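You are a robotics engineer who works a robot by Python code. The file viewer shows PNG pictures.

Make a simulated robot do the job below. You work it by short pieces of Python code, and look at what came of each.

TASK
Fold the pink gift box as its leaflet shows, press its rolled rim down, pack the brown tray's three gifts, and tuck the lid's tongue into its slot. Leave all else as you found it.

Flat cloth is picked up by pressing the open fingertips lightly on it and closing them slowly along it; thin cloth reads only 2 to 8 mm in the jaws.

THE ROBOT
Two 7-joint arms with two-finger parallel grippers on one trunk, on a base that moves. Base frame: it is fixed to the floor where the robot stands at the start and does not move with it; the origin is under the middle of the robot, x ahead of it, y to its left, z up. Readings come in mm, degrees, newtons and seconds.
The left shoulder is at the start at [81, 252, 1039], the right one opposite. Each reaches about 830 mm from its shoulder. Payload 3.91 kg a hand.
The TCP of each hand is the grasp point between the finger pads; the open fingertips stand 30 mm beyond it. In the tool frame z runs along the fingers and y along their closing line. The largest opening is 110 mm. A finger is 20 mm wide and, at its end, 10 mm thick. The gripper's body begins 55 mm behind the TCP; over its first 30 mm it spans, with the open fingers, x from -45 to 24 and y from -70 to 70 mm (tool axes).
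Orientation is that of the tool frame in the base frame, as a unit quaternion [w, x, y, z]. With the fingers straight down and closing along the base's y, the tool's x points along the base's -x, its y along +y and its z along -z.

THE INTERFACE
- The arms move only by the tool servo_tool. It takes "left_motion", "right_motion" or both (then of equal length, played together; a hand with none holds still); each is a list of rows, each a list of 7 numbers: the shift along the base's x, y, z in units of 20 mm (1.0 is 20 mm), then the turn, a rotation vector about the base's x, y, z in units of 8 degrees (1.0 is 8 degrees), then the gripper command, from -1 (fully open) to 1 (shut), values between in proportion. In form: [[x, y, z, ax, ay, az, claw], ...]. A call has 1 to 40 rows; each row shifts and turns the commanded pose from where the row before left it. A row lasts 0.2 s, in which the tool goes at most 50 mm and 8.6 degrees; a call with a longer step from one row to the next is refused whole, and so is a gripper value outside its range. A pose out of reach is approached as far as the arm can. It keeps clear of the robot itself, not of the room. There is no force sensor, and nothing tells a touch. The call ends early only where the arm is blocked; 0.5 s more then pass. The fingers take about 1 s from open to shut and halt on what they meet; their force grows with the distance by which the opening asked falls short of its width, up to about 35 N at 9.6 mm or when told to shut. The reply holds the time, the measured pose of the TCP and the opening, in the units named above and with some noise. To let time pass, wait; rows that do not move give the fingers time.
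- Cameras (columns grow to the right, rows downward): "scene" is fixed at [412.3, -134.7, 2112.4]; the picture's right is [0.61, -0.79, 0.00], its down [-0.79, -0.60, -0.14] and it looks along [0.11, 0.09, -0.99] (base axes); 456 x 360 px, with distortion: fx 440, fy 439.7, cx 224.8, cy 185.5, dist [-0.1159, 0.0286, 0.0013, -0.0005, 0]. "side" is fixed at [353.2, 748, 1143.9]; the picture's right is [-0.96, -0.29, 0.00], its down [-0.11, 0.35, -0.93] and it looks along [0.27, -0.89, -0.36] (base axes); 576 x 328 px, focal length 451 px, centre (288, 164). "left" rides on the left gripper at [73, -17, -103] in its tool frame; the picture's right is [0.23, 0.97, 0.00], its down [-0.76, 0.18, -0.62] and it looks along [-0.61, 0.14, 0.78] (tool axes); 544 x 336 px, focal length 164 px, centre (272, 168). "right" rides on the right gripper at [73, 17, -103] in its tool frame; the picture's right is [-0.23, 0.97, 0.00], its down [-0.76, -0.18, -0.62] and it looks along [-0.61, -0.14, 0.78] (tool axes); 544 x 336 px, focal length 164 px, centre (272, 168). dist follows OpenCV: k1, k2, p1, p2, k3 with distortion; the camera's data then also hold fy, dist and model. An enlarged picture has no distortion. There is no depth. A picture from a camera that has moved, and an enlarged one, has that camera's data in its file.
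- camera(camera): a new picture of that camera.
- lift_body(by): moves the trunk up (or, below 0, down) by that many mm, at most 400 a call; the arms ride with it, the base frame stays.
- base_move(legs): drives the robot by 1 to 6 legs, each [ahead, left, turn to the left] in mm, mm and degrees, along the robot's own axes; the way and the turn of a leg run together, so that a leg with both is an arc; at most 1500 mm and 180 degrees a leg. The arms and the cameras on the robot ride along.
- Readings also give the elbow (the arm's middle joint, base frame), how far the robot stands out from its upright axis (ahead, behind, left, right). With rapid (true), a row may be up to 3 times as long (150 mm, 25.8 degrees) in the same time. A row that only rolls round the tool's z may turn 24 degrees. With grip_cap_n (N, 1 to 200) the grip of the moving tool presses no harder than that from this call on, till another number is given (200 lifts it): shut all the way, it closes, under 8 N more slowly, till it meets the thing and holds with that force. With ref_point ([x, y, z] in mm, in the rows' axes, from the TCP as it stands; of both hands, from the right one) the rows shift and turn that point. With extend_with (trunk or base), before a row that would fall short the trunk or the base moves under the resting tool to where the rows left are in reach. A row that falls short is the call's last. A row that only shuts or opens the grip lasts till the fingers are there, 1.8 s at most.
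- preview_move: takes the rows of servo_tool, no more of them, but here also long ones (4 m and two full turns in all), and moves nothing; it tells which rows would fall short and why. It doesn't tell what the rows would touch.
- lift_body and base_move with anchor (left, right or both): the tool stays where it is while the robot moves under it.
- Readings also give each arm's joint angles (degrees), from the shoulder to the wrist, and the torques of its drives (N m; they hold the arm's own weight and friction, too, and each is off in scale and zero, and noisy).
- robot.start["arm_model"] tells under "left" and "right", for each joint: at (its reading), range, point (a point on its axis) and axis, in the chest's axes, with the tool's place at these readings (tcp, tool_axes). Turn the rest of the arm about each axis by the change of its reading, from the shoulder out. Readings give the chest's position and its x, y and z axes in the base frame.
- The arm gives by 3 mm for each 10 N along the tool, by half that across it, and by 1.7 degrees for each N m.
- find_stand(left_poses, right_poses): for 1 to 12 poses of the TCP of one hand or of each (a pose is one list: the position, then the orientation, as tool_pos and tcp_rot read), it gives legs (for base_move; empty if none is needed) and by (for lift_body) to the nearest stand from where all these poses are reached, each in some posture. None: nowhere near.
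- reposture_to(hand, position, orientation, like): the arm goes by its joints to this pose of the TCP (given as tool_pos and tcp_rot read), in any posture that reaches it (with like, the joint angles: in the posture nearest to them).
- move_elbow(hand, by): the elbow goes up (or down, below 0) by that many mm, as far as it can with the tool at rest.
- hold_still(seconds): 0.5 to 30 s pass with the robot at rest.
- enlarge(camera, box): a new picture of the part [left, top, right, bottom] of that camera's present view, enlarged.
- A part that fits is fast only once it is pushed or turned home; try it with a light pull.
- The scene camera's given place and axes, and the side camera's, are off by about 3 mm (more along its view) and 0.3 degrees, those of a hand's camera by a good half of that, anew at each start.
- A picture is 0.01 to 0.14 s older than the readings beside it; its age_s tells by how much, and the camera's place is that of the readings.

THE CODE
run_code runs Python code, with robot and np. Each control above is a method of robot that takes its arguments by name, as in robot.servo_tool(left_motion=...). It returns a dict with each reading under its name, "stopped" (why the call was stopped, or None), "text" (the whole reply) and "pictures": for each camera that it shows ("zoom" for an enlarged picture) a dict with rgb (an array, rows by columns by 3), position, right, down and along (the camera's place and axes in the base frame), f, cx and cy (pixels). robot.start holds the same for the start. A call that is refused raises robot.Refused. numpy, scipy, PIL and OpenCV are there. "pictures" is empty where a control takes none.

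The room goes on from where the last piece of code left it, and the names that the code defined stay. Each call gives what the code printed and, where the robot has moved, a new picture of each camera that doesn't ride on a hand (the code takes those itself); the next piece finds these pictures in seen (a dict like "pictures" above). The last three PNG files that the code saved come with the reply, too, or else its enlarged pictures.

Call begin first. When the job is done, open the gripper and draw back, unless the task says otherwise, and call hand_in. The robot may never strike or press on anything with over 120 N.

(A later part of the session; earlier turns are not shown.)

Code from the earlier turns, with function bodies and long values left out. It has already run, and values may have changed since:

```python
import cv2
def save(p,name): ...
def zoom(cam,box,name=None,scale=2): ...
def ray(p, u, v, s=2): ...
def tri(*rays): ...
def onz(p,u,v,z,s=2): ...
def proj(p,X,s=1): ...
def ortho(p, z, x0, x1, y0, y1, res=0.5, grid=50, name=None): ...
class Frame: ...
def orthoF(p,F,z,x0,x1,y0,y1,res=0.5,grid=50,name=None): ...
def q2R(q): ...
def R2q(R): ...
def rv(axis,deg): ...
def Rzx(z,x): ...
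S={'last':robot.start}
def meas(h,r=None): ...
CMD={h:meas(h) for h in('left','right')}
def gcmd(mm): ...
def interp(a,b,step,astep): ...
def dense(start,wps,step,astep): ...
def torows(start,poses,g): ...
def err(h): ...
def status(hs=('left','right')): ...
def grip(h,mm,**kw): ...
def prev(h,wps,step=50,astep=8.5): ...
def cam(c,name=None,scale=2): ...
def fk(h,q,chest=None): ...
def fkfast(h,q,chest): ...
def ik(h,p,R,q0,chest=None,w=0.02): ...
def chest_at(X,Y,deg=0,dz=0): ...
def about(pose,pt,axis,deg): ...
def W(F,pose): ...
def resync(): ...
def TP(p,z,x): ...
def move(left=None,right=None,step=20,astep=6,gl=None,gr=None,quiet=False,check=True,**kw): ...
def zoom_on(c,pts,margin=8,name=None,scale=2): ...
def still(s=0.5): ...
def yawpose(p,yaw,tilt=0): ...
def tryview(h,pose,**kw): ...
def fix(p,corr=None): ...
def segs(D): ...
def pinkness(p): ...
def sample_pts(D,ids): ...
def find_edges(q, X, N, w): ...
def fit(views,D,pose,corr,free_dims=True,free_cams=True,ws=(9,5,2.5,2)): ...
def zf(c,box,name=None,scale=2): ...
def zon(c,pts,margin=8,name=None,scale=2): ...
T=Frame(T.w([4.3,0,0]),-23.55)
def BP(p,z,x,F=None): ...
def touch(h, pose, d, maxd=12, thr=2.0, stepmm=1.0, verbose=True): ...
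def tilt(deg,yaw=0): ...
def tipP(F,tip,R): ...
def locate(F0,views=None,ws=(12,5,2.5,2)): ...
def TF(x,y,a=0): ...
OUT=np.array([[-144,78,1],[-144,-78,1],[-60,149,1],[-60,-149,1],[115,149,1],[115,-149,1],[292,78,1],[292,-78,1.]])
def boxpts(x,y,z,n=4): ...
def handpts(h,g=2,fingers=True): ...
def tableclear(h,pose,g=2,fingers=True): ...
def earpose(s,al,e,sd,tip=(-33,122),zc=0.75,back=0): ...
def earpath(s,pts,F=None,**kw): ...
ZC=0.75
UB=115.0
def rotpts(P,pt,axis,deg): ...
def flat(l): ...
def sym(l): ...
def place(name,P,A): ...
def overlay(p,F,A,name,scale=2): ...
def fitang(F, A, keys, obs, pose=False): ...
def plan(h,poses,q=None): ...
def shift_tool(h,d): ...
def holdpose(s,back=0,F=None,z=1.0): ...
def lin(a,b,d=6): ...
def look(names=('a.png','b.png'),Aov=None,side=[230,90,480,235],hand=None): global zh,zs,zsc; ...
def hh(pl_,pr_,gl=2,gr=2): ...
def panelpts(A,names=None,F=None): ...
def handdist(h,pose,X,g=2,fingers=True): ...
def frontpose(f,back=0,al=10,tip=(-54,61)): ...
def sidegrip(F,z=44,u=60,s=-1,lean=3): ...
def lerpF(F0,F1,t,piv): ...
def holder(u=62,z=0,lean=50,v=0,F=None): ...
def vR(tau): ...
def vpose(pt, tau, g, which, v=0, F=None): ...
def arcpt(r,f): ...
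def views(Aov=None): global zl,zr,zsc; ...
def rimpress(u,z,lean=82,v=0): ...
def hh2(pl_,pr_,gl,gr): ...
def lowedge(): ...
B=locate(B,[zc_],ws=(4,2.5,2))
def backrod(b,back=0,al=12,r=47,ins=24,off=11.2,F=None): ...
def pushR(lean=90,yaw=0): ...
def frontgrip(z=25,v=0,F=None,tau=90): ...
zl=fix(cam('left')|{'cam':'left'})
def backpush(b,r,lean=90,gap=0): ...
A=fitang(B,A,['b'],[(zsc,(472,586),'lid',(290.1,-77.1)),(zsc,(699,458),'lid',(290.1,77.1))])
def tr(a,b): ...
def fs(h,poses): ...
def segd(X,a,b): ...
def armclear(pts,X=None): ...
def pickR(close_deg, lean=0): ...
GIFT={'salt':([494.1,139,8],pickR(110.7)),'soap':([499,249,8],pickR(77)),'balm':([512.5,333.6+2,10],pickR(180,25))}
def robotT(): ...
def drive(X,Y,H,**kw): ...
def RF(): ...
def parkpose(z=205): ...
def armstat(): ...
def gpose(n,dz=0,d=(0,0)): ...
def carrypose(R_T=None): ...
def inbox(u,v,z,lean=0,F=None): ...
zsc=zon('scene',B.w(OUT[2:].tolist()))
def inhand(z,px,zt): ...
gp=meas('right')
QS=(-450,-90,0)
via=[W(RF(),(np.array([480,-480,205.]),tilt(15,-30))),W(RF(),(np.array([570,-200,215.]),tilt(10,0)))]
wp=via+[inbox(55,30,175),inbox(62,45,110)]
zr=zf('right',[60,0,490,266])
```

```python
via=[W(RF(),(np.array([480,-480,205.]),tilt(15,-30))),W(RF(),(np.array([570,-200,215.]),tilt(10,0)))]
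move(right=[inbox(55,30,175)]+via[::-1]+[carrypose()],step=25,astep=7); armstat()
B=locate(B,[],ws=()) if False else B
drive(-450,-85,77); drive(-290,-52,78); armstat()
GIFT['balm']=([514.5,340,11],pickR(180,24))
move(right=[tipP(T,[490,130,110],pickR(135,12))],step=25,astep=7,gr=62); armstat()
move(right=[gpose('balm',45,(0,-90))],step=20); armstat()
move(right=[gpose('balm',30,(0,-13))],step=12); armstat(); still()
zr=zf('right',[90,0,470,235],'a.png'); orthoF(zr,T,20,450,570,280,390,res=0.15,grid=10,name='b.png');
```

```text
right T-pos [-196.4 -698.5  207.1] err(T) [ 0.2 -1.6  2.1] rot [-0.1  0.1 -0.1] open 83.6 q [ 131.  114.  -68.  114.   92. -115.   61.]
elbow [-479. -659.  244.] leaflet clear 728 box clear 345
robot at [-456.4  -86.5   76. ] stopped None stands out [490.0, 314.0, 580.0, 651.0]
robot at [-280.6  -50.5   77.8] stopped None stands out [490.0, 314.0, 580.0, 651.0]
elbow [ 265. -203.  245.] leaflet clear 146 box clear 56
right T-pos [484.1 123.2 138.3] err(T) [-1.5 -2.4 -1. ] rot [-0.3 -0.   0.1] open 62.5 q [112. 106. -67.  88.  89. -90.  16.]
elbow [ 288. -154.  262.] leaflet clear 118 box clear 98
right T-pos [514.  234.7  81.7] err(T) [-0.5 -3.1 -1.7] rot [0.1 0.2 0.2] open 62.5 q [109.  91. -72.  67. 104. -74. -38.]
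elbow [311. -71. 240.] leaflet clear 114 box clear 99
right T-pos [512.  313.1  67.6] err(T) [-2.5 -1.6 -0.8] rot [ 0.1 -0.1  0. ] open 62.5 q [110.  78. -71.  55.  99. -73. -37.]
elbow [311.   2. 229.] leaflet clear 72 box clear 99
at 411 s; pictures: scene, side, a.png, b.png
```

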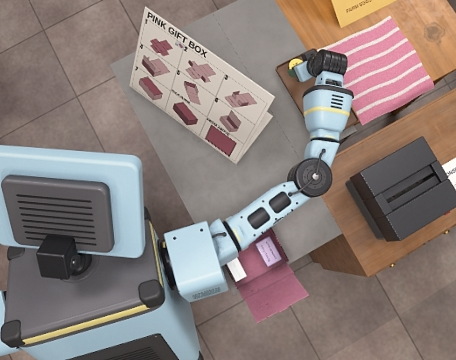

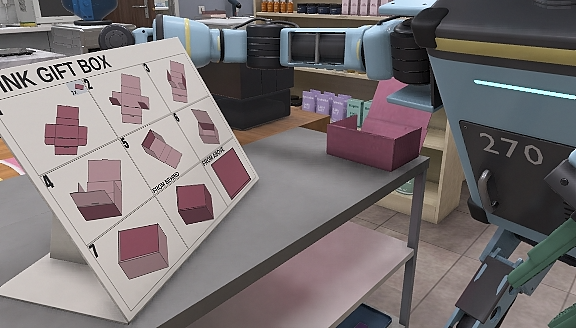

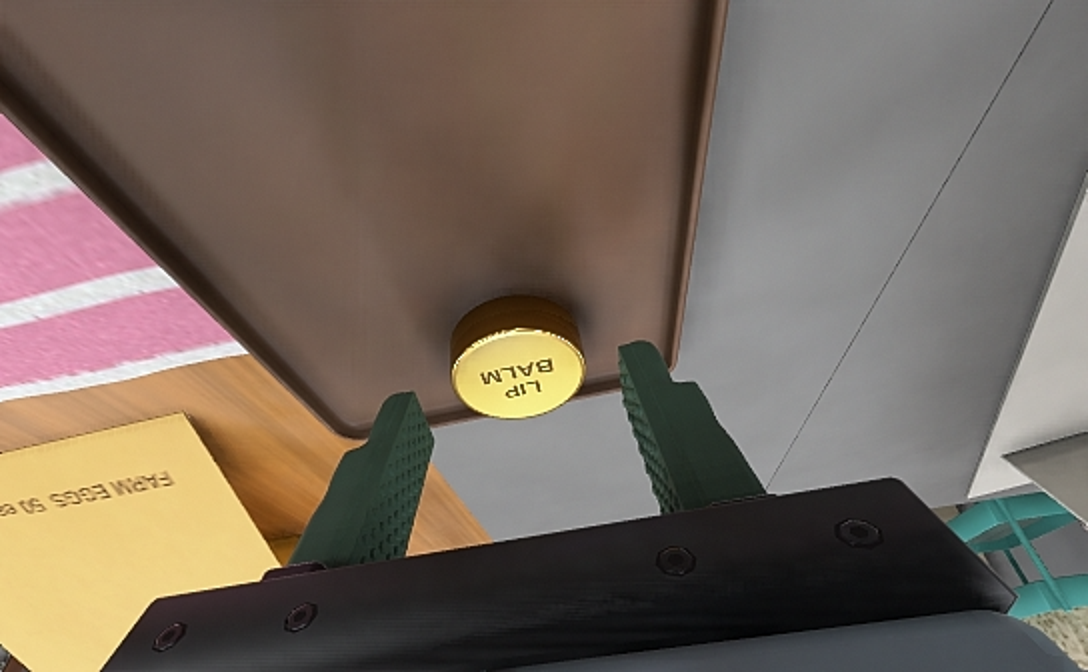

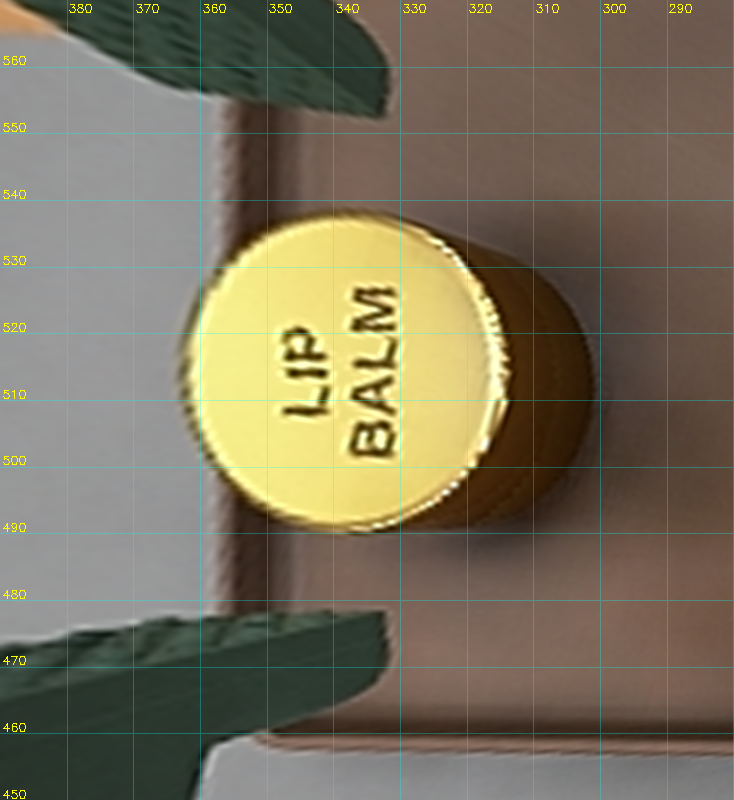

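```python
move(right=[gpose('balm',10,(1.5,-2)),gpose('balm',-1,(1.5,2))],step=7); armstat()
grip('right',0,grip_cap_n=15); gp=meas('right'); print('tip',T.l(gp[0]+30*gp[1][:,2]))
move(right=[gpose('balm',22,(1.5,-3))],step=7)
move(right=[gpose('balm',50,(0,-90))],step=15); armstat()
zr=zf('right',[90,0,470,235],'a.png')
```

```text
right T-pos [514.8 329.3  36.5] err(T) [-1.2 -0.5 -0.9] rot [0.2 0.  0. ] open 62.5 q [106.  74. -71.  50. 100. -70. -39.]
elbow [308.  22. 218.] leaflet clear 68 box clear 95
right opening 48.8
tip [514.7 341.6   9.3]
right T-pos [513.9 323.5  59.7] err(T) [-2.1 -1.3 -0.7] rot [0.2 0.  0. ] open 48.8 q [108.  75. -70.  52.  98. -73. -38.]
right T-pos [510.3 236.3  87.1] err(T) [-4.2 -1.5 -1.3] rot [0.2 0.  0. ] open 48.8 q [104.  91. -68.  68. 104. -73. -37.]
elbow [310. -75. 247.] leaflet clear 113 box clear 105
at 417 s; pictures: scene, side, a.png
```

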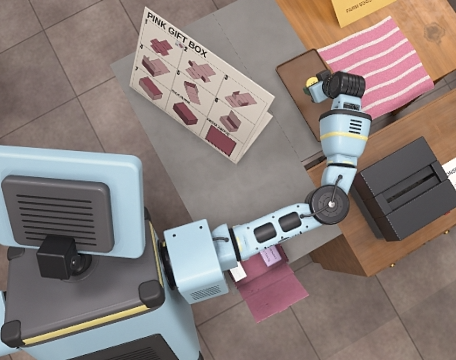

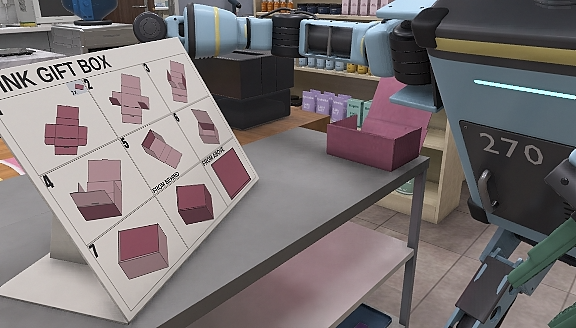

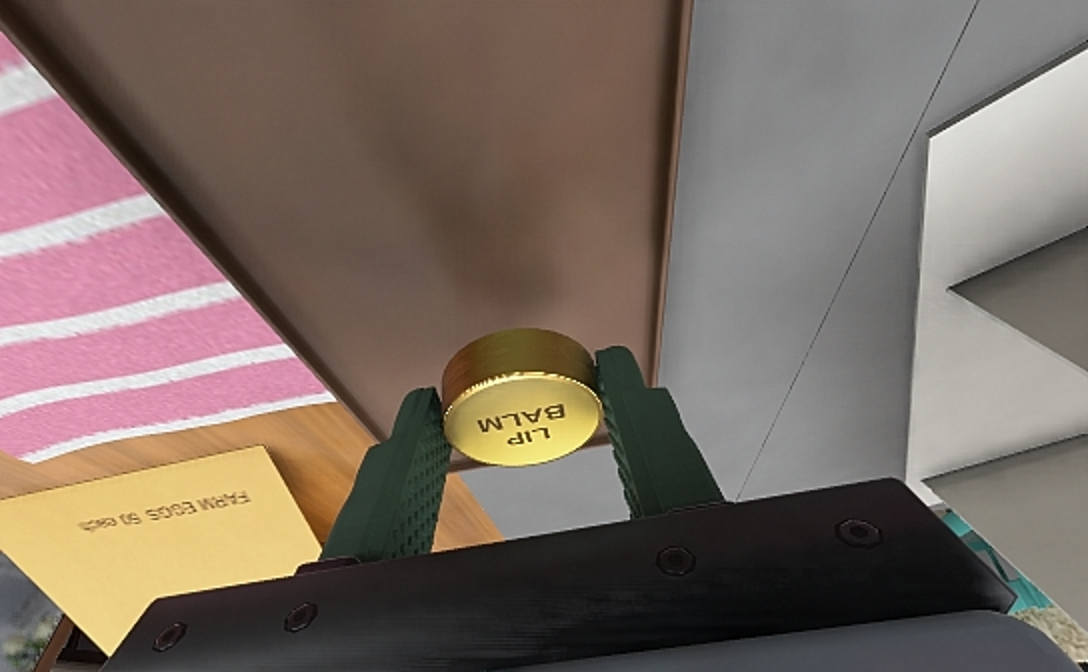

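```python
move(right=[tipP(T,[470,110,120],pickR(135,12)),carrypose()],step=20,astep=6); armstat()
drive(-450,-85,77); drive(*QS); armstat()
via=[W(RF(),(np.array([480,-480,210.]),tilt(15,-30))),W(RF(),(np.array([560,-200,222.]),tilt(15,0)))]
wp=via+[inbox(52,-4,175,20),inbox(56,-4,105,20)]
print([round(handdist('right',p,panelpts(A),50)) for p in dense(CMD['right'],wp+[inbox(56,-4,9,20)],30,8)])
move(right=wp,step=25,astep=7); armstat(); still()
zr=zf('right',[60,0,490,266]); overlay(zr,B,A,'a.png'); orthoF(zr,B,19,-10,130,-90,90,res=0.25,grid=10,name='b.png');
```

```text
right T-pos [365.7  63.4 204.5] err(T) [-2.8 -2.2 -0.5] rot [0.1 0.1 0.2] open 48.8 q [ 106.  120.  -55.  114.  100. -100.   59.]
elbow [ 244. -224.  308.] leaflet clear 144 box clear 86
robot at [-451.3  -92.4   77.3] stopped None stands out [490.0, 314.0, 579.0, 651.0]
robot at [-451.   -86.4    0.2] stopped None stands out [490.0, 314.0, 580.0, 651.0]
elbow [-508. -641.  307.] leaflet clear 729 box clear 347
[407, 386, 366, 345, 324, 304, 286, 269, 255, 230, 206, 183, 162, 140, 112, 86, 61, 41, 35, 38, 29, 30, 46, 67, 89, 103, 81, 58, 37, 21, 16, 11, 5]
right T-pos [  87.7 -102.2  132.7] err(T) [ 0.9  1.7 -0.5] rot [ 0.2 -0.2  0.2] open 48.8 q [127.  16. -83.  98.  75. -95.  81.]
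elbow [ -45. -401.  267.] leaflet clear 354 box clear 67
at 434 s; pictures: scene, side, a.png, b.png
```

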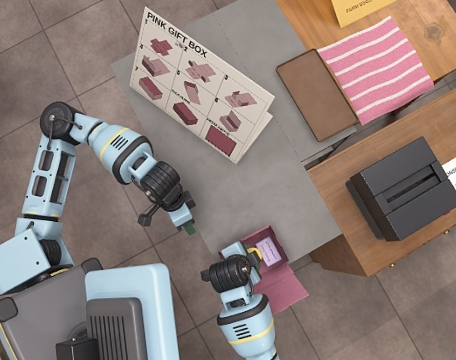

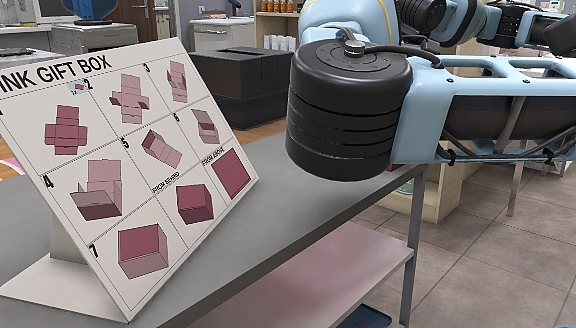

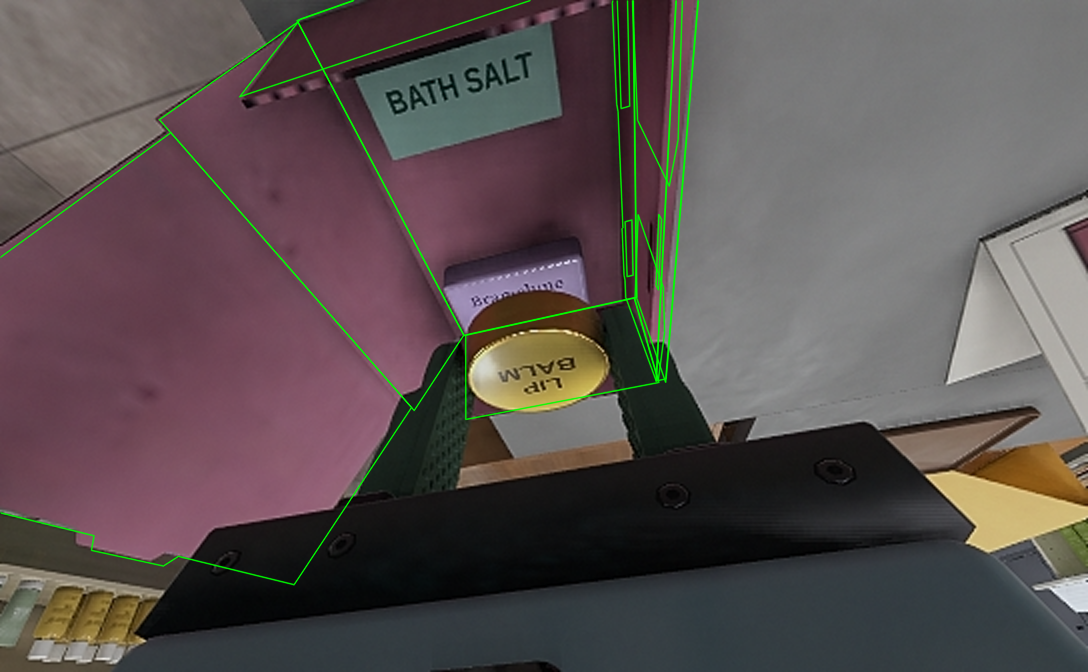

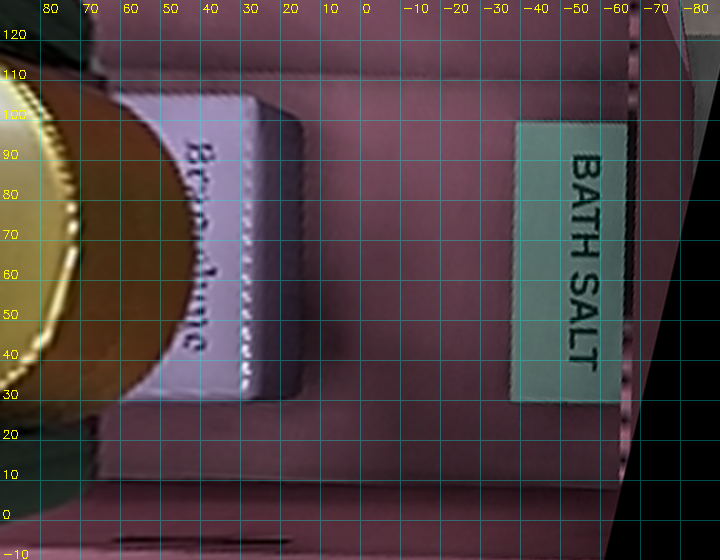

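```python
move(right=[inbox(59,-4,45,20)],step=12); armstat()
move(right=[inbox(59,-4,22,20)],step=8); armstat()
move(right=[inbox(59,-4,9.3,20)]*2,step=4); armstat()
zr=zf('right',[90,0,470,235],'a.png')
grip('right',60)
move(right=[inbox(59,-10,30,20)],step=7); move(right=[inbox(55,-20,110,20)],step=15)
move(right=[inbox(50,-20,180,20),W(RF(),(np.array([540,-220,222.]),tilt(15,0))),W(RF(),(np.array([500,-420,190.]),tilt(15,-20)))],step=20)
zc_=zoom_on('scene',B.w(OUT[2:].tolist()),name='b.png'); overlay(fix(zc_),B,A,'c.png');
```

```text
right T-pos [  87.2 -106.    72.4] err(T) [ 0.4  0.9 -0.8] rot [ 0.2 -0.2  0.2] open 48.8 q [122.  17. -87. 100.  69. -90.  83.]
elbow [ -46. -407.  236.] leaflet clear 330 box clear 22
right T-pos [  87.6 -105.4   51.4] err(T) [0.8 1.5 1.2] rot [ 0.2 -0.2  0.1] open 48.8 q [120.  17. -88. 100.  67. -89.  83.]
elbow [ -46. -407.  223.] leaflet clear 320 box clear 4
right T-pos [  87.6 -106.2   38.4] err(T) [0.8 0.6 0.9] rot [ 0.2 -0.2  0.2] open 48.8 q [119.  17. -89. 100.  66. -88.  83.]
elbow [ -47. -407.  215.] leaflet clear 314 box clear -6
right opening 59.5
right T-pos [  81.3 -105.8   59. ] err(T) [0.5 1.  0.8] rot [ 0.2 -0.2  0.2] open 59.5 q [121.  17. -88. 101.  68. -89.  84.]
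right T-pos [  70.3 -101.9  138.1] err(T) [-0.5  0.9 -0.1] rot [ 0.2 -0.2  0.2] open 59.5 q [128.  16. -82. 101.  76. -96.  84.]
right T-pos [  48.2 -504.2  189.8] err(T) [-1.9  0.9 -0.2] rot [ 0.2 -0.1  0.3] open 59.5 q [ 126.   71.  -70.  109.   85. -103.   55.]
at 447 s; pictures: scene, side, a.png, b.png, c.png
```

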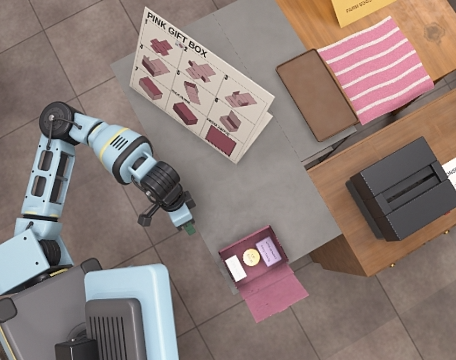

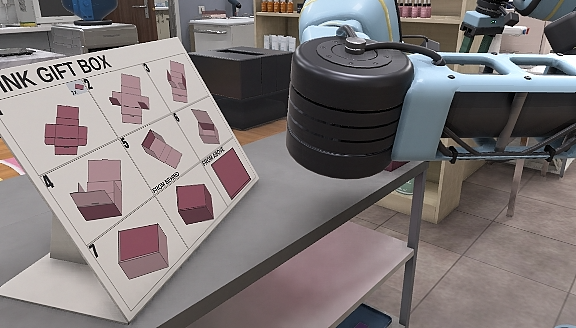

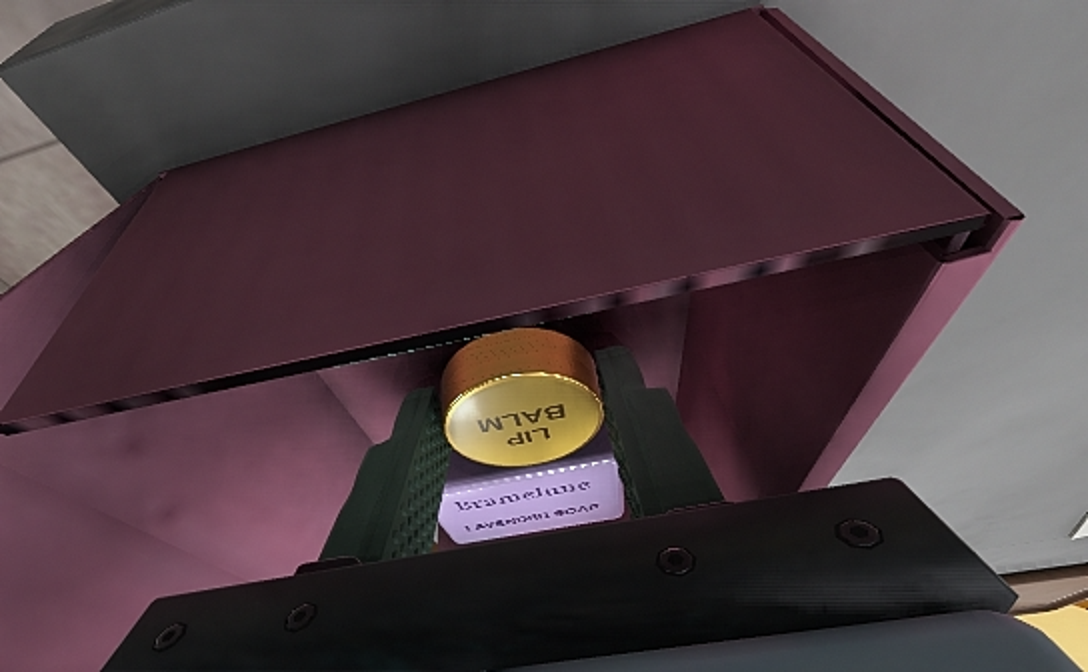

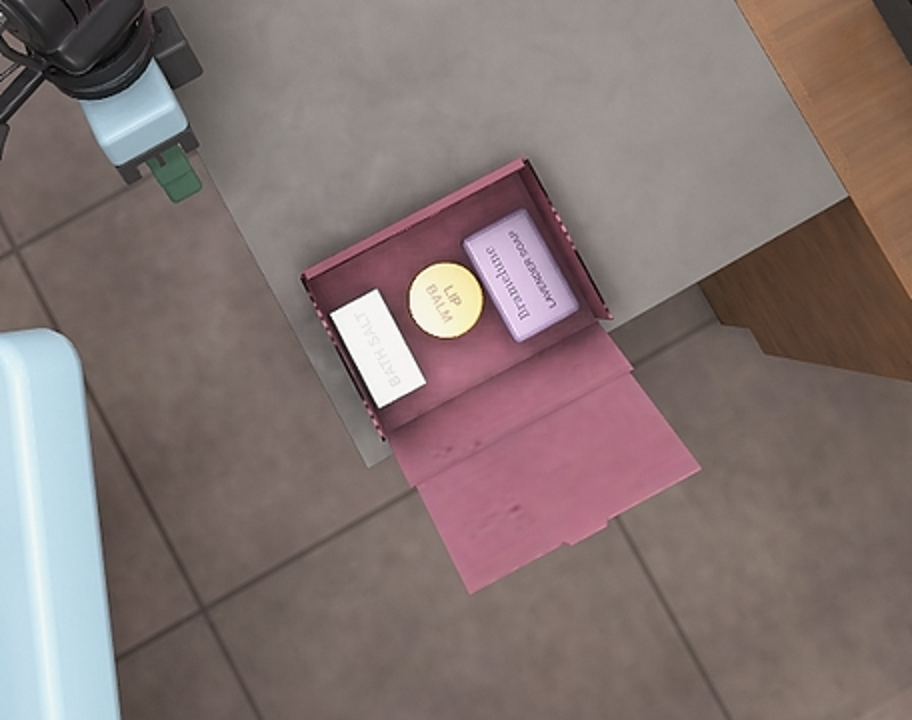

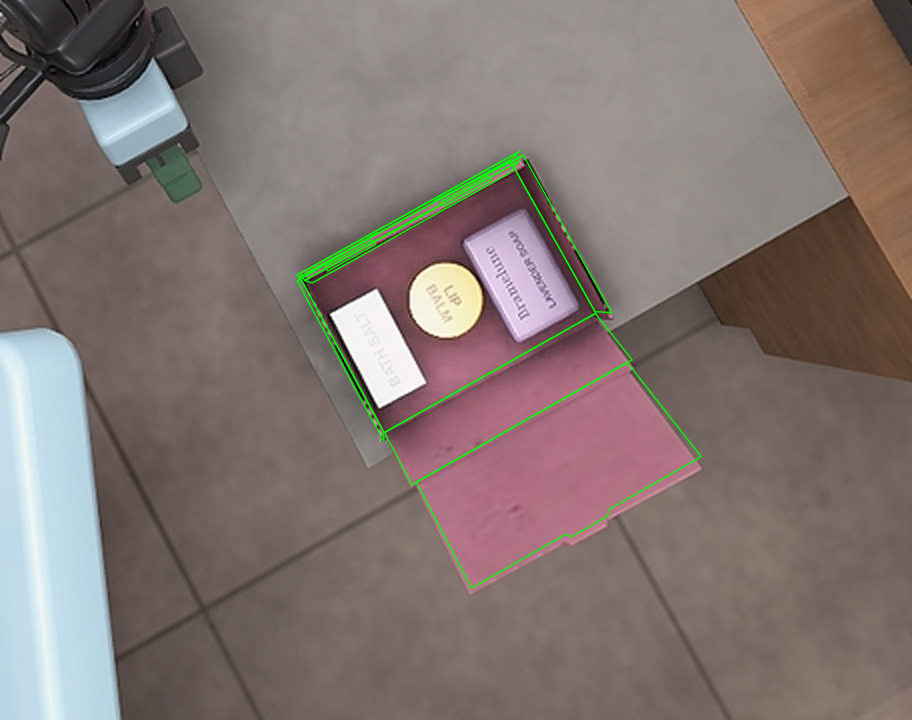

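```python
zq=fix(zc_)
B,A=fitang(B,A,['b'],[(zq,(469,594),'lid',(290.1,-77.1)),(zq,(702,468),'lid',(290.1,77.1)),(zq,(611,317),'sl',(113.8,148)),(zq,(527,159),'sl',(0,148)),(zq,(384,440),'sr',(113.8,-148)),(zq,(303,276),'sr',(0,-148))],pose=True)
def stoppose(du=0,z=60,lean=65,F=None):
    a=np.radians(lean); R=Rzx([np.sin(a),0,-np.cos(a)],[np.cos(a),0,np.sin(a)])
    return tipP(F or B,np.array([-2.9+du,0,z])-10*R[:,0],R)
def lidpt(b,psi,d):
    # point on the lid's outer face; b back wall angle, psi lid direction from the vertical (toward the front)
    bb,pp=np.radians(b),np.radians(psi); h=np.array([UB+63.2*np.cos(bb),ZC+63.2*np.sin(bb)])
    return h+d*np.array([-np.sin(pp),np.cos(pp)])+0.75*np.array([np.cos(pp),np.sin(pp)])
def rpose(U,tau,g=90,v=0,corner=True,psi=None):
    t=np.radians(tau); R=Rzx([-np.cos(t),0,-np.sin(t)],[0,-1,0]); w=np.array([-np.sin(t),0,np.cos(t)])
    p=np.array([U[0],v,U[1]])-g/2*w
    if psi is not None and psi<tau:
        pp=np.radians(psi); p=p+10*np.sin(np.radians(tau-psi))*np.array([np.cos(pp),0,np.sin(pp)])
    return tipP(B,p,R)
def tau_of(psi): return max(14,psi+3) if psi<57 else 60+(psi-57)*15/33
def closepose(b,psi,d=84,gap=0):
    U=lidpt(b,psi,d)+gap*np.array([np.cos(np.radians(psi)),np.sin(np.radians(psi))]); return rpose(U,tau_of(psi),psi=psi)
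def lower(p,g=90):
    R=B.R.T@p[1]; tip=B.l(p[0])+30*R[:,2]; c=[tip+s*g/2*R[:,1] for s in(1,-1)]; return min(c,key=lambda x:x[2])
seq=[(59,-31),(70,-20),(80,-10),(90,0),(90.5,15),(90.5,30),(90.5,45),(90.5,60),(87,70),(83,80),(83,91),(90.5,91)]
for b,psi in seq:
    p=closepose(b,psi); L_=lower(p); AA=dict(A,b=b,lid=psi+90-b)
    print(b,psi,'lower finger gap',round(L_[0]-(UB+0.75+L_[2]/np.tan(np.radians(b))),1),'z',round(L_[2]),'body-box',round(handdist('right',p,panelpts(AA),90,False)),'table',round(tableclear('right',p,90)),'hands',round(hh(stoppose(),p,60,90)),'left-lid',round(handdist('left',stoppose(),panelpts(AA,['lid']),60)))
plan('right',[(x,closepose(*x)) for x in seq[::2]]); plan('left',[('stop',stoppose())])
```

```text
{'b': 58.5} miss [0.3 0.1 1.7 1.6 0.9 2.3] ('box in T', array([103.8, -49.2]), np.float64(-91.58))
59 -31 lower finger gap 82.2 z 36 body-box 68 table 96 hands 211 left-lid 151
70 -20 lower finger gap 59.3 z 50 body-box 73 table 77 hands 191 left-lid 140
80 -10 lower finger gap 41.2 z 58 body-box 77 table 63 hands 171 left-lid 129
90 0 lower finger gap 24.2 z 61 body-box 81 table 53 hands 144 left-lid 118
90.5 15 lower finger gap 6.5 z 60 body-box 85 table 50 hands 126 left-lid 114
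90.5 30 lower finger gap 7.4 z 62 body-box 85 table 53 hands 111 left-lid 104
90.5 45 lower finger gap 7.6 z 64 body-box 85 table 57 hands 89 left-lid 86
90.5 60 lower finger gap 6.0 z 64 body-box 85 table 59 hands 66 left-lid 62
87 70 lower finger gap 3.1 z 57 body-box 80 table 53 hands 54 left-lid 45
83 80 lower finger gap 3.2 z 49 body-box 72 table 46 hands 45 left-lid 26
83 91 lower finger gap 5.1 z 40 body-box 63 table 38 hands 38 left-lid 9
90.5 91 lower finger gap 2.2 z 41 body-box 63 table 38 hands 32 left-lid 2
right (59, -31) [ 70.  41. -25.  90. 120. -75.  24.] 0.0 elbow [-195. -551.   53.] wrist [  92. -471.  132.]
right (80, -10) [ 74.  37. -28.  94. 115. -70.  31.] 0.0 elbow [-175. -531.   52.] wrist [  94. -419.  154.]
right (90.5, 15) [ 78.  33. -34.  96. 108. -68.  38.] 0.0 elbow [-153. -510.   57.] wrist [  95. -366.  171.]
right (90.5, 45) [ 98.  31. -51.  96.  92. -80.  58.] 0.0 elbow [ -95. -493.  134.] wrist [  97. -286.  258.]
right (87, 70) [112.  27. -68.  92.  91. -85.  64.] 0.0 elbow [ -67. -467.  194.] wrist [  99. -220.  276.]
right (83, 91) [116.  23. -76.  89.  89. -87.  66.] 0.0 elbow [ -57. -447.  211.] wrist [ 100. -187.  264.]
left stop [105.  42. -80.  90. -46.  48. -69.] 0.0 elbow [-120.  362.  164.] wrist [110. 157. 144.]
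at 447 s; pictures: none, as the robot has not moved
```

```python
def tau_of(psi): return max(14,psi+4) if psi<57 else 61+(psi-57)*14/33
wl=[W(B,(B.l(stoppose(-60,90)[0]),B.R.T@stoppose()[1])),stoppose(-15),stoppose(-1)]
move(left=wl[:2],step=20,astep=7,gl=60); move(left=wl[2:],step=4)
wr=[closepose(58,-32,gap=70),closepose(58,-32,gap=10)]
print([round(handdist('right',p,panelpts(A),90)) for p in dense(CMD['right'],wr,25,8)])
move(right=wr,step=20,astep=7,gr=90)
def lidviews(Aov=None):
    global zsc,zl,zr
    zsc=zon('scene',B.w([[-50,100,0],[-50,-100,0],[190,100,0],[190,-100,0],[100,100,170],[100,-100,170]]))
    zl=zf('left',[70,0,470,247]); zr=zf('right',[70,0,470,247])
    for p,n in((zsc,'a.png'),(zl,'b.png'),(zr,'c.png')):
        if Aov is None: save(cv2.resize(p['rgb'],None,fx=2,fy=2,interpolation=cv2.INTER_CUBIC),n)
        else: overlay(p,B,Aov,n)
lidviews(A)
```

```text
left T-pos [106.5  -0.6  62.6] err(T) [ 1.3 -0.7 -1. ] rot [-0.  -0.1 -0.2] open 60.0 q [106.  43. -81.  90. -43.  50. -72.]
left T-pos [105.2 -13.9  62.8] err(T) [ 0.4 -0.  -0.8] rot [ 0.  -0.1 -0.5] open 60.7 q [106.  42. -81.  90. -44.  48. -71.]
[174, 159, 144, 129, 116, 104, 94, 86, 80, 76, 72, 52, 32, 12]
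right T-pos [  95.7 -294.2   79.1] err(T) [-1.3  3.2 -0.6] rot [ 0.  -0.1 -0.2] open 89.5 q [ 88.  56. -59.  90. 144. -61.   9.]
at 455 s; pictures: scene, side, a.png, b.png, c.png
```

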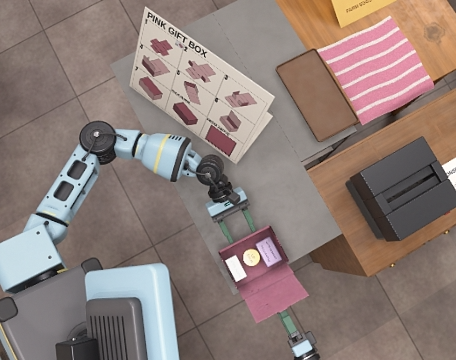

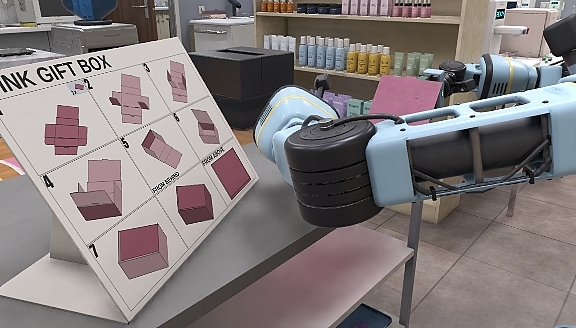

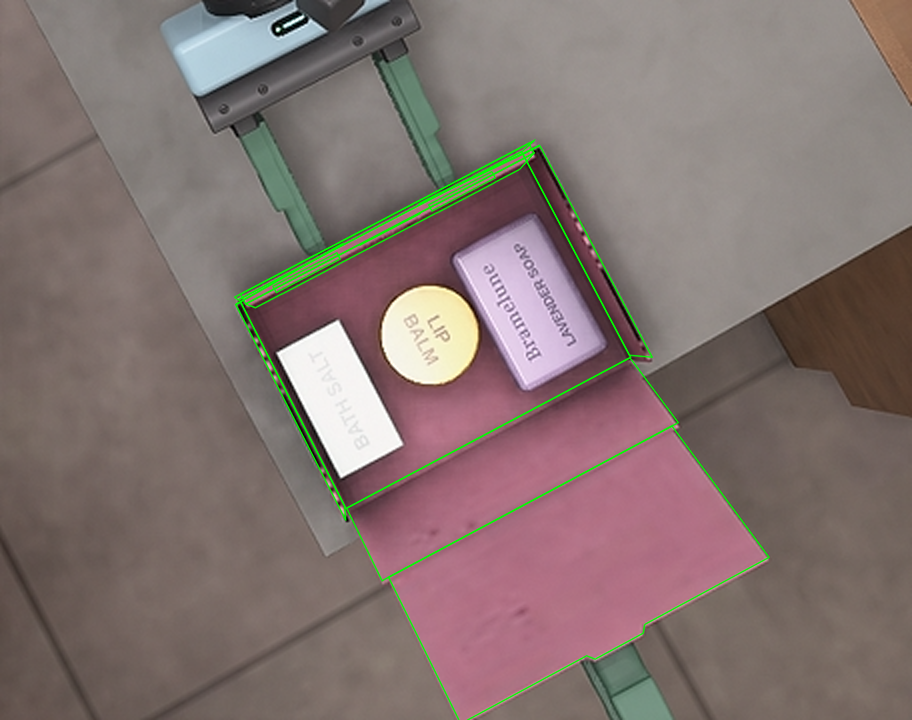

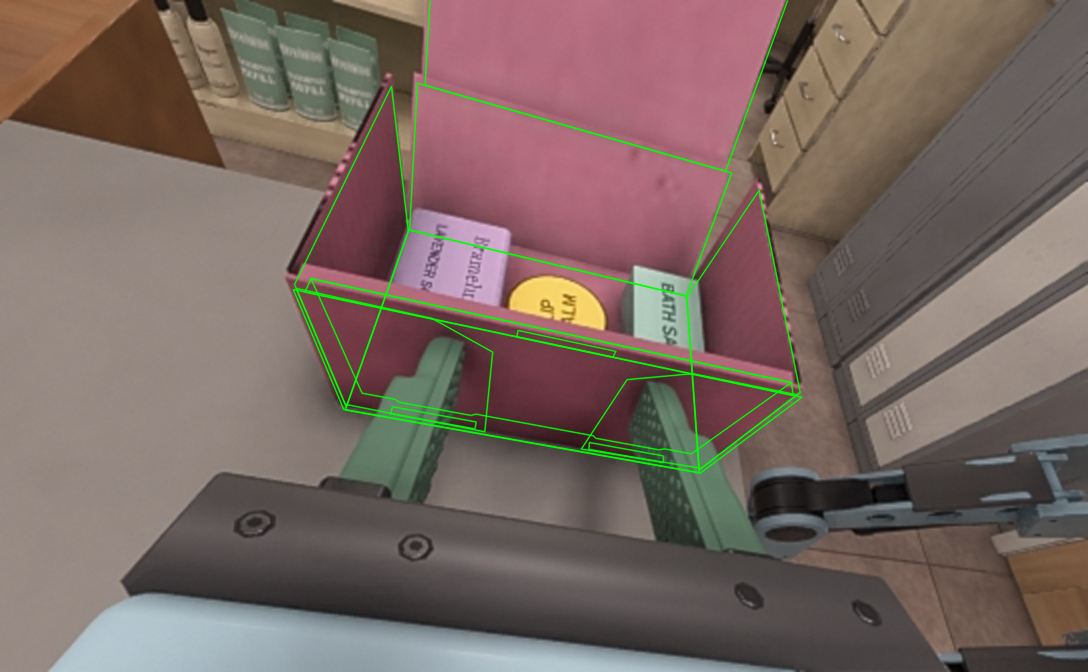

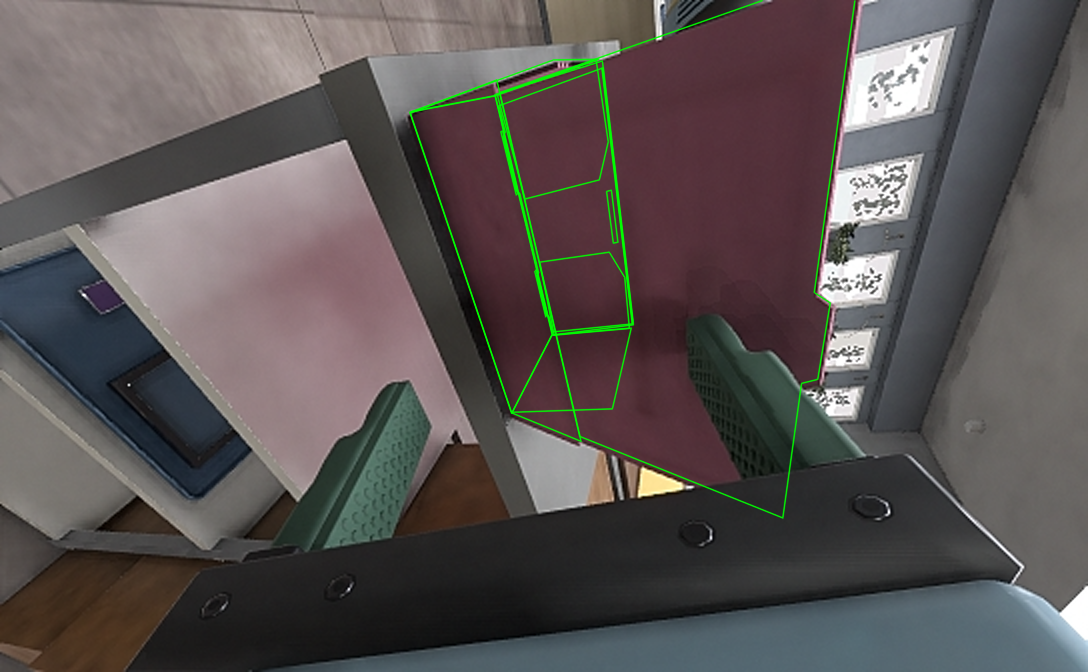

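```python
move(left=[stoppose(1.5)]*2,step=3)
move(right=[closepose(b,b-90) for b in range(60,91,5)],step=10)
move(right=[closepose(90.5,p,d) for p,d in[(4,85),(8,84.5),(12,84),(16,83.5),(20,83)]],step=5); status(['left'])
lidviews(dict(A,b=90.5,lid=19.5))
```

```text
left T-pos [105.  -17.2  62.5] err(T) [ 0.3 -0.8 -1.1] rot [ 0.1 -0.1 -0.2] open 60.2 q [106.  42. -81.  90. -44.  48. -70.]
right T-pos [  97.5 -206.1  112.7] err(T) [-1.9  1.2  1.2] rot [ 0.2 -0.1 -0.2] open 89.5 q [ 94.  49. -63.  96. 138. -50.  20.]
right T-pos [  99.2 -180.2  114.4] err(T) [-0.9  2.1  0.9] rot [ 0.1  0.1 -0.2] open 89.4 q [103.  46. -70.  97. 127. -50.  33.]
left T-pos [104.7 -17.4  62.4] err(T) [ 0.  -1.  -1.2] rot [-0.1 -0.1 -0.5] open 60.2 q [106.  42. -81.  90. -44.  48. -70.]
at 461 s; pictures: scene, side, a.png, b.png, c.png
```

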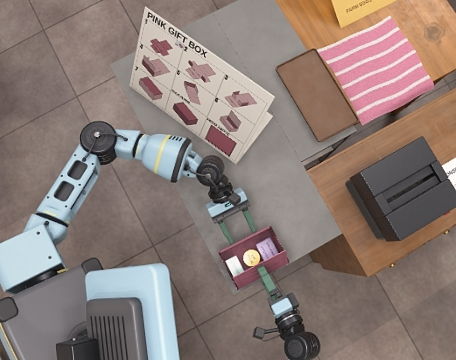

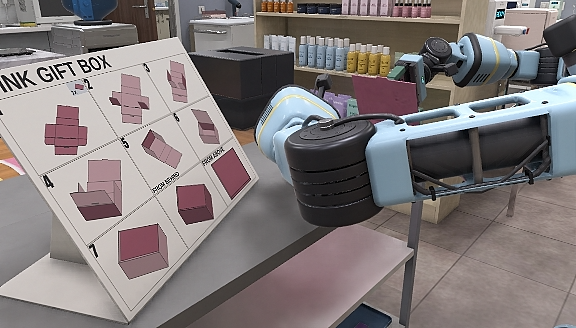

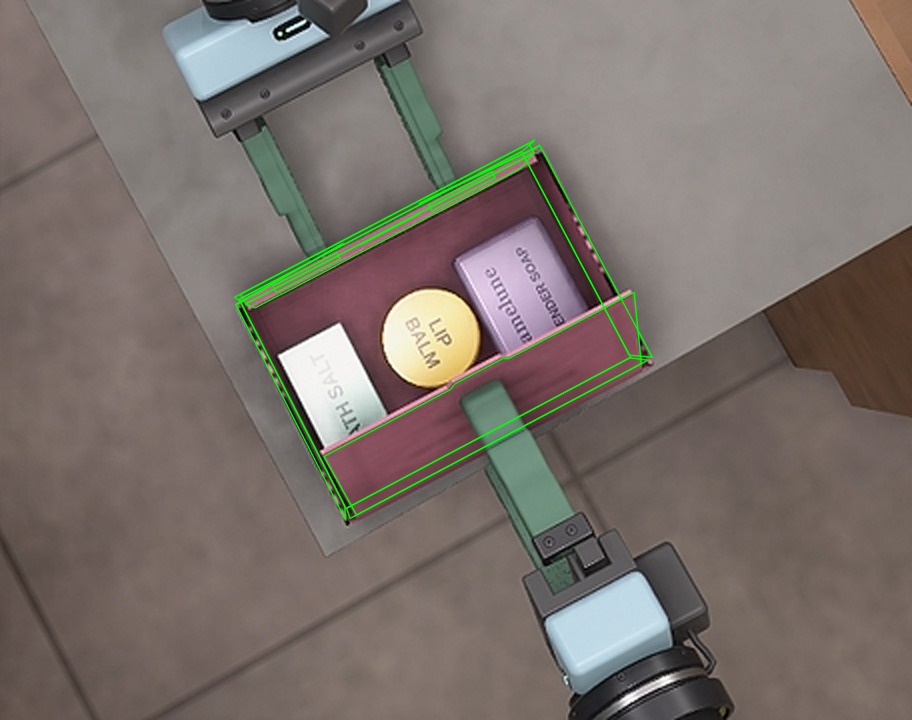

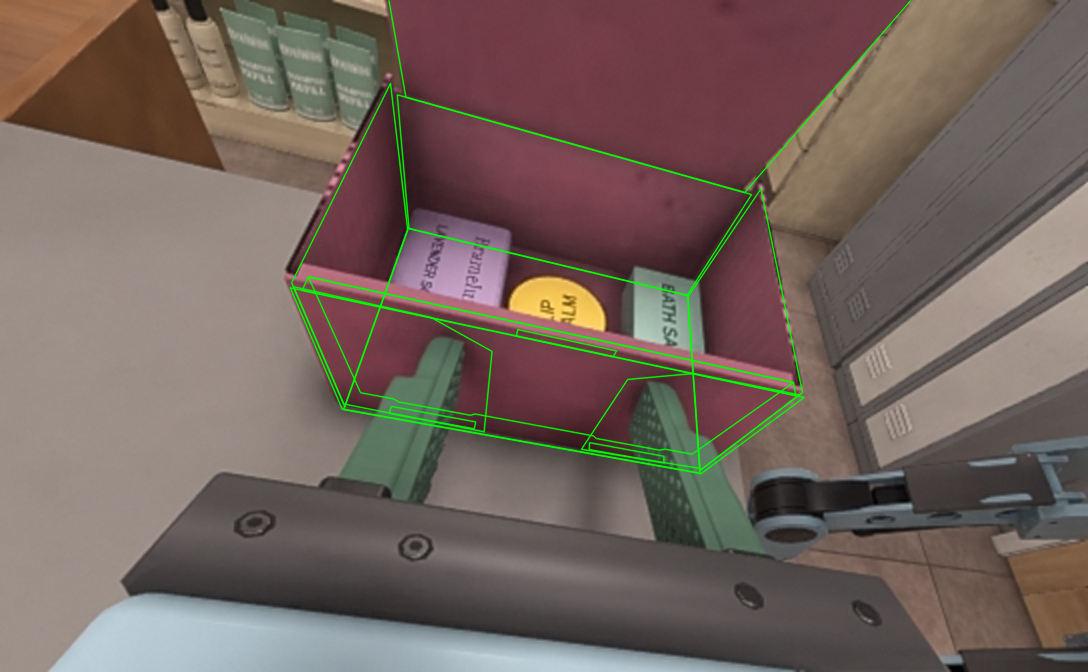

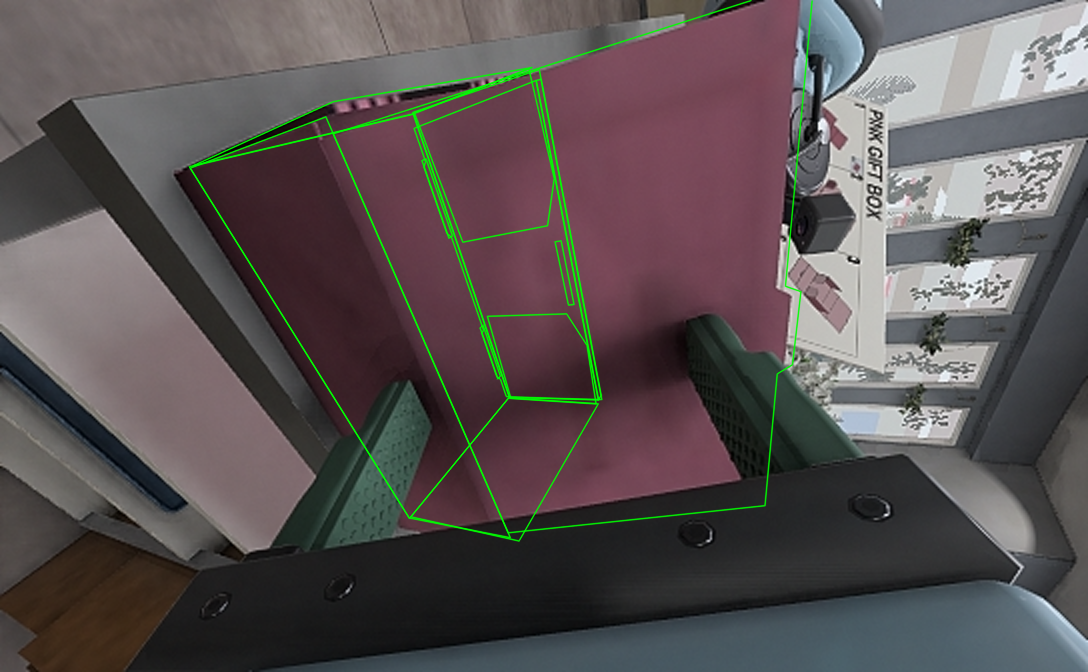

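```python
B,A=fitang(B,dict(A,b=90.5,lid=20),['lid'],[(zsc,(651,364),'sl',(113.8,148)),(zsc,(542,152),'sl',(0,148)),(zsc,(347,523),'sr',(113.8,-148)),(zsc,(241,304),'sr',(0,-148)),(zsc,(632,292),'lid',(290.1,77.1)),(zsc,(322,453),'lid',(290.1,-77.1)),(zr,(177,174),'base',(115.7,-81)),(zr,(335,106),'sr',(113.8,-148))],pose=True)
move(right=[closepose(90.5,p,83) for p in range(24,61,4)],step=6); status(['left'])
A.update(b=90.5,lid=59.5); lidviews(A)
```

```text
{'lid': 21.3} miss [1.9 1.3 0.2 1.7 0.7 0.2 2.3 1.7] ('box in T', array([104.6, -51.8]), np.float64(-92.06))
right T-pos [  99.1 -145.7  114.9] err(T) [-2.   3.   2.8] rot [-0.1  0.1 -0.3] open 89.5 q [127.  32. -88.  94. 106. -69.  62.]
left T-pos [104.7 -17.4  62.4] err(T) [ 0.  -1.  -1.2] rot [-0.1 -0.1 -0.5] open 60.0 q [106.  42. -81.  90. -44.  48. -70.]
at 463 s; pictures: scene, side, a.png, b.png, c.png
```

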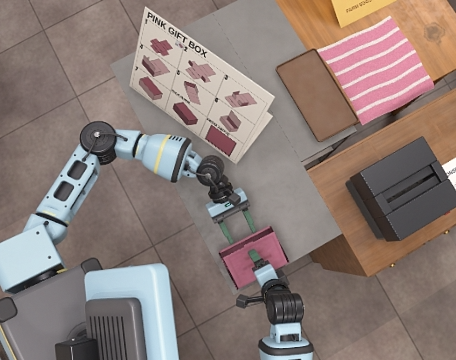

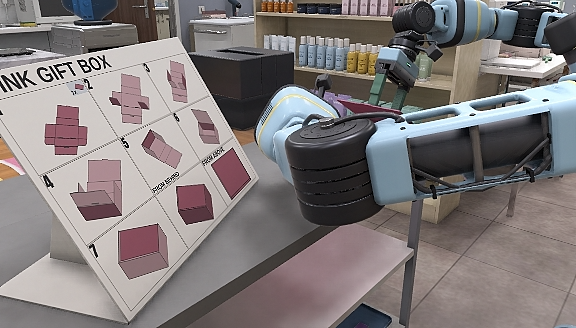

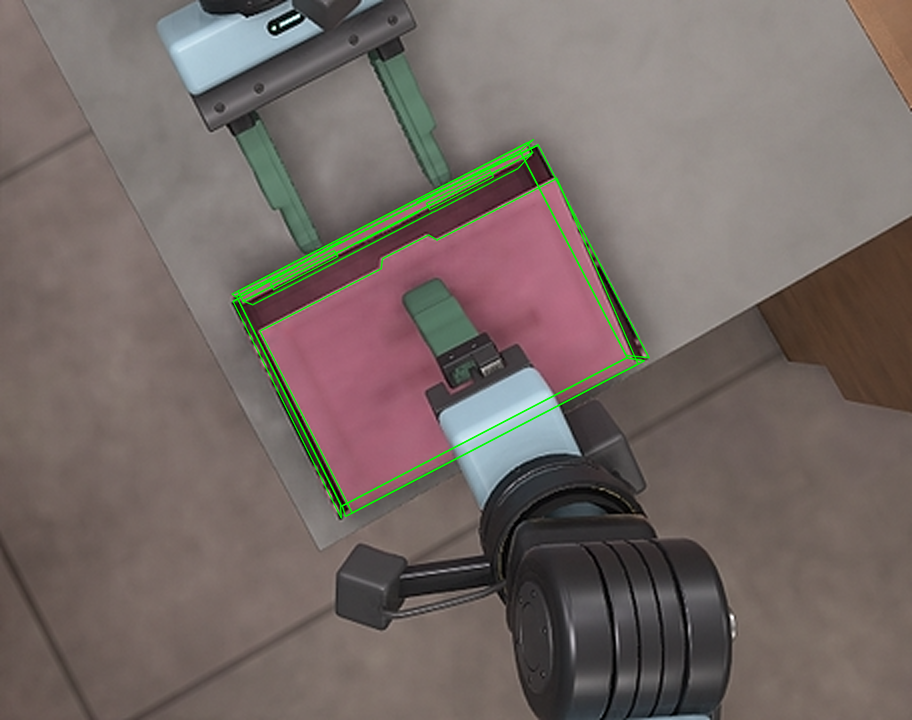

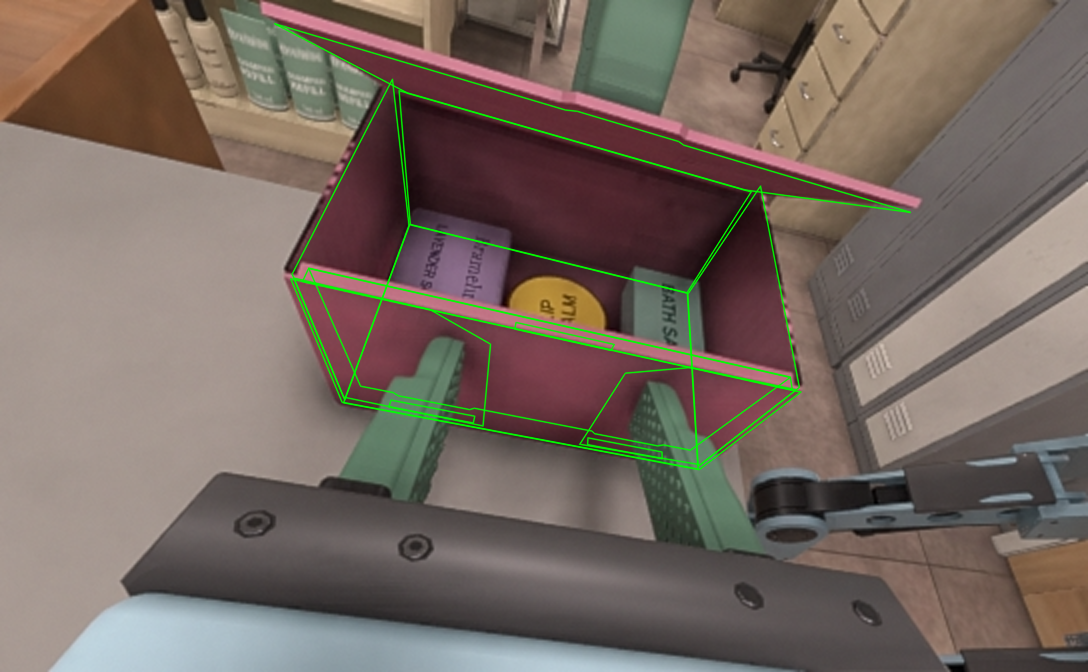

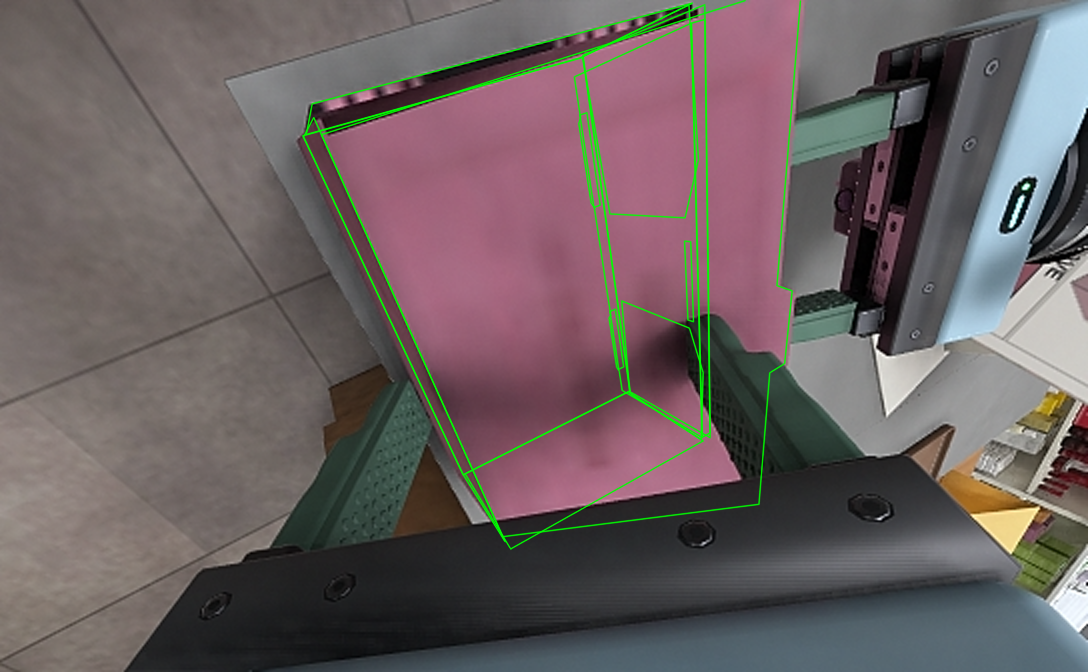

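```python
def biased(p,du=0,dz=0,dv=0): return (p[0]+B.R@np.array([du,dv,dz]),p[1])
def Uact():
    p,R=meas('right'); Rl=B.R.T@R; tip=B.l(p)+30*Rl[:,2]; g=S['last']['right_opening']; c=[tip+s*g/2*Rl[:,1] for s in(1,-1)]; return sorted(c,key=lambda x:-x[2])
move(right=[biased(closepose(b,p,83),du,0,1) for b,p,du in[(90,63,0.5),(89,66,1),(87.5,69,1.5),(86,72,2),(84.5,75,2.5),(83,78,2.5),(82.5,81,2.5)]],step=4); status(['left']); print(Uact())
A.update(b=82.5,lid=88.5); lidviews(A)
```

```text
right T-pos [ 101.2 -145.9   91.8] err(T) [-0.9  2.   0.8] rot [ 0.3 -0.  -0.2] open 89.6 q [128.  28. -93.  91. 103. -72.  64.]
left T-pos [104.8 -17.7  62.2] err(T) [ 0.1 -1.3 -1.4] rot [-0.1 -0.1 -0.5] open 60.0 q [106.  42. -82.  90. -44.  48. -70.]
[array([42. ,  0.1, 78.1]), array([126.7,  -0.1,  48.8])]
at 465 s; pictures: scene, side, a.png, b.png, c.png
```

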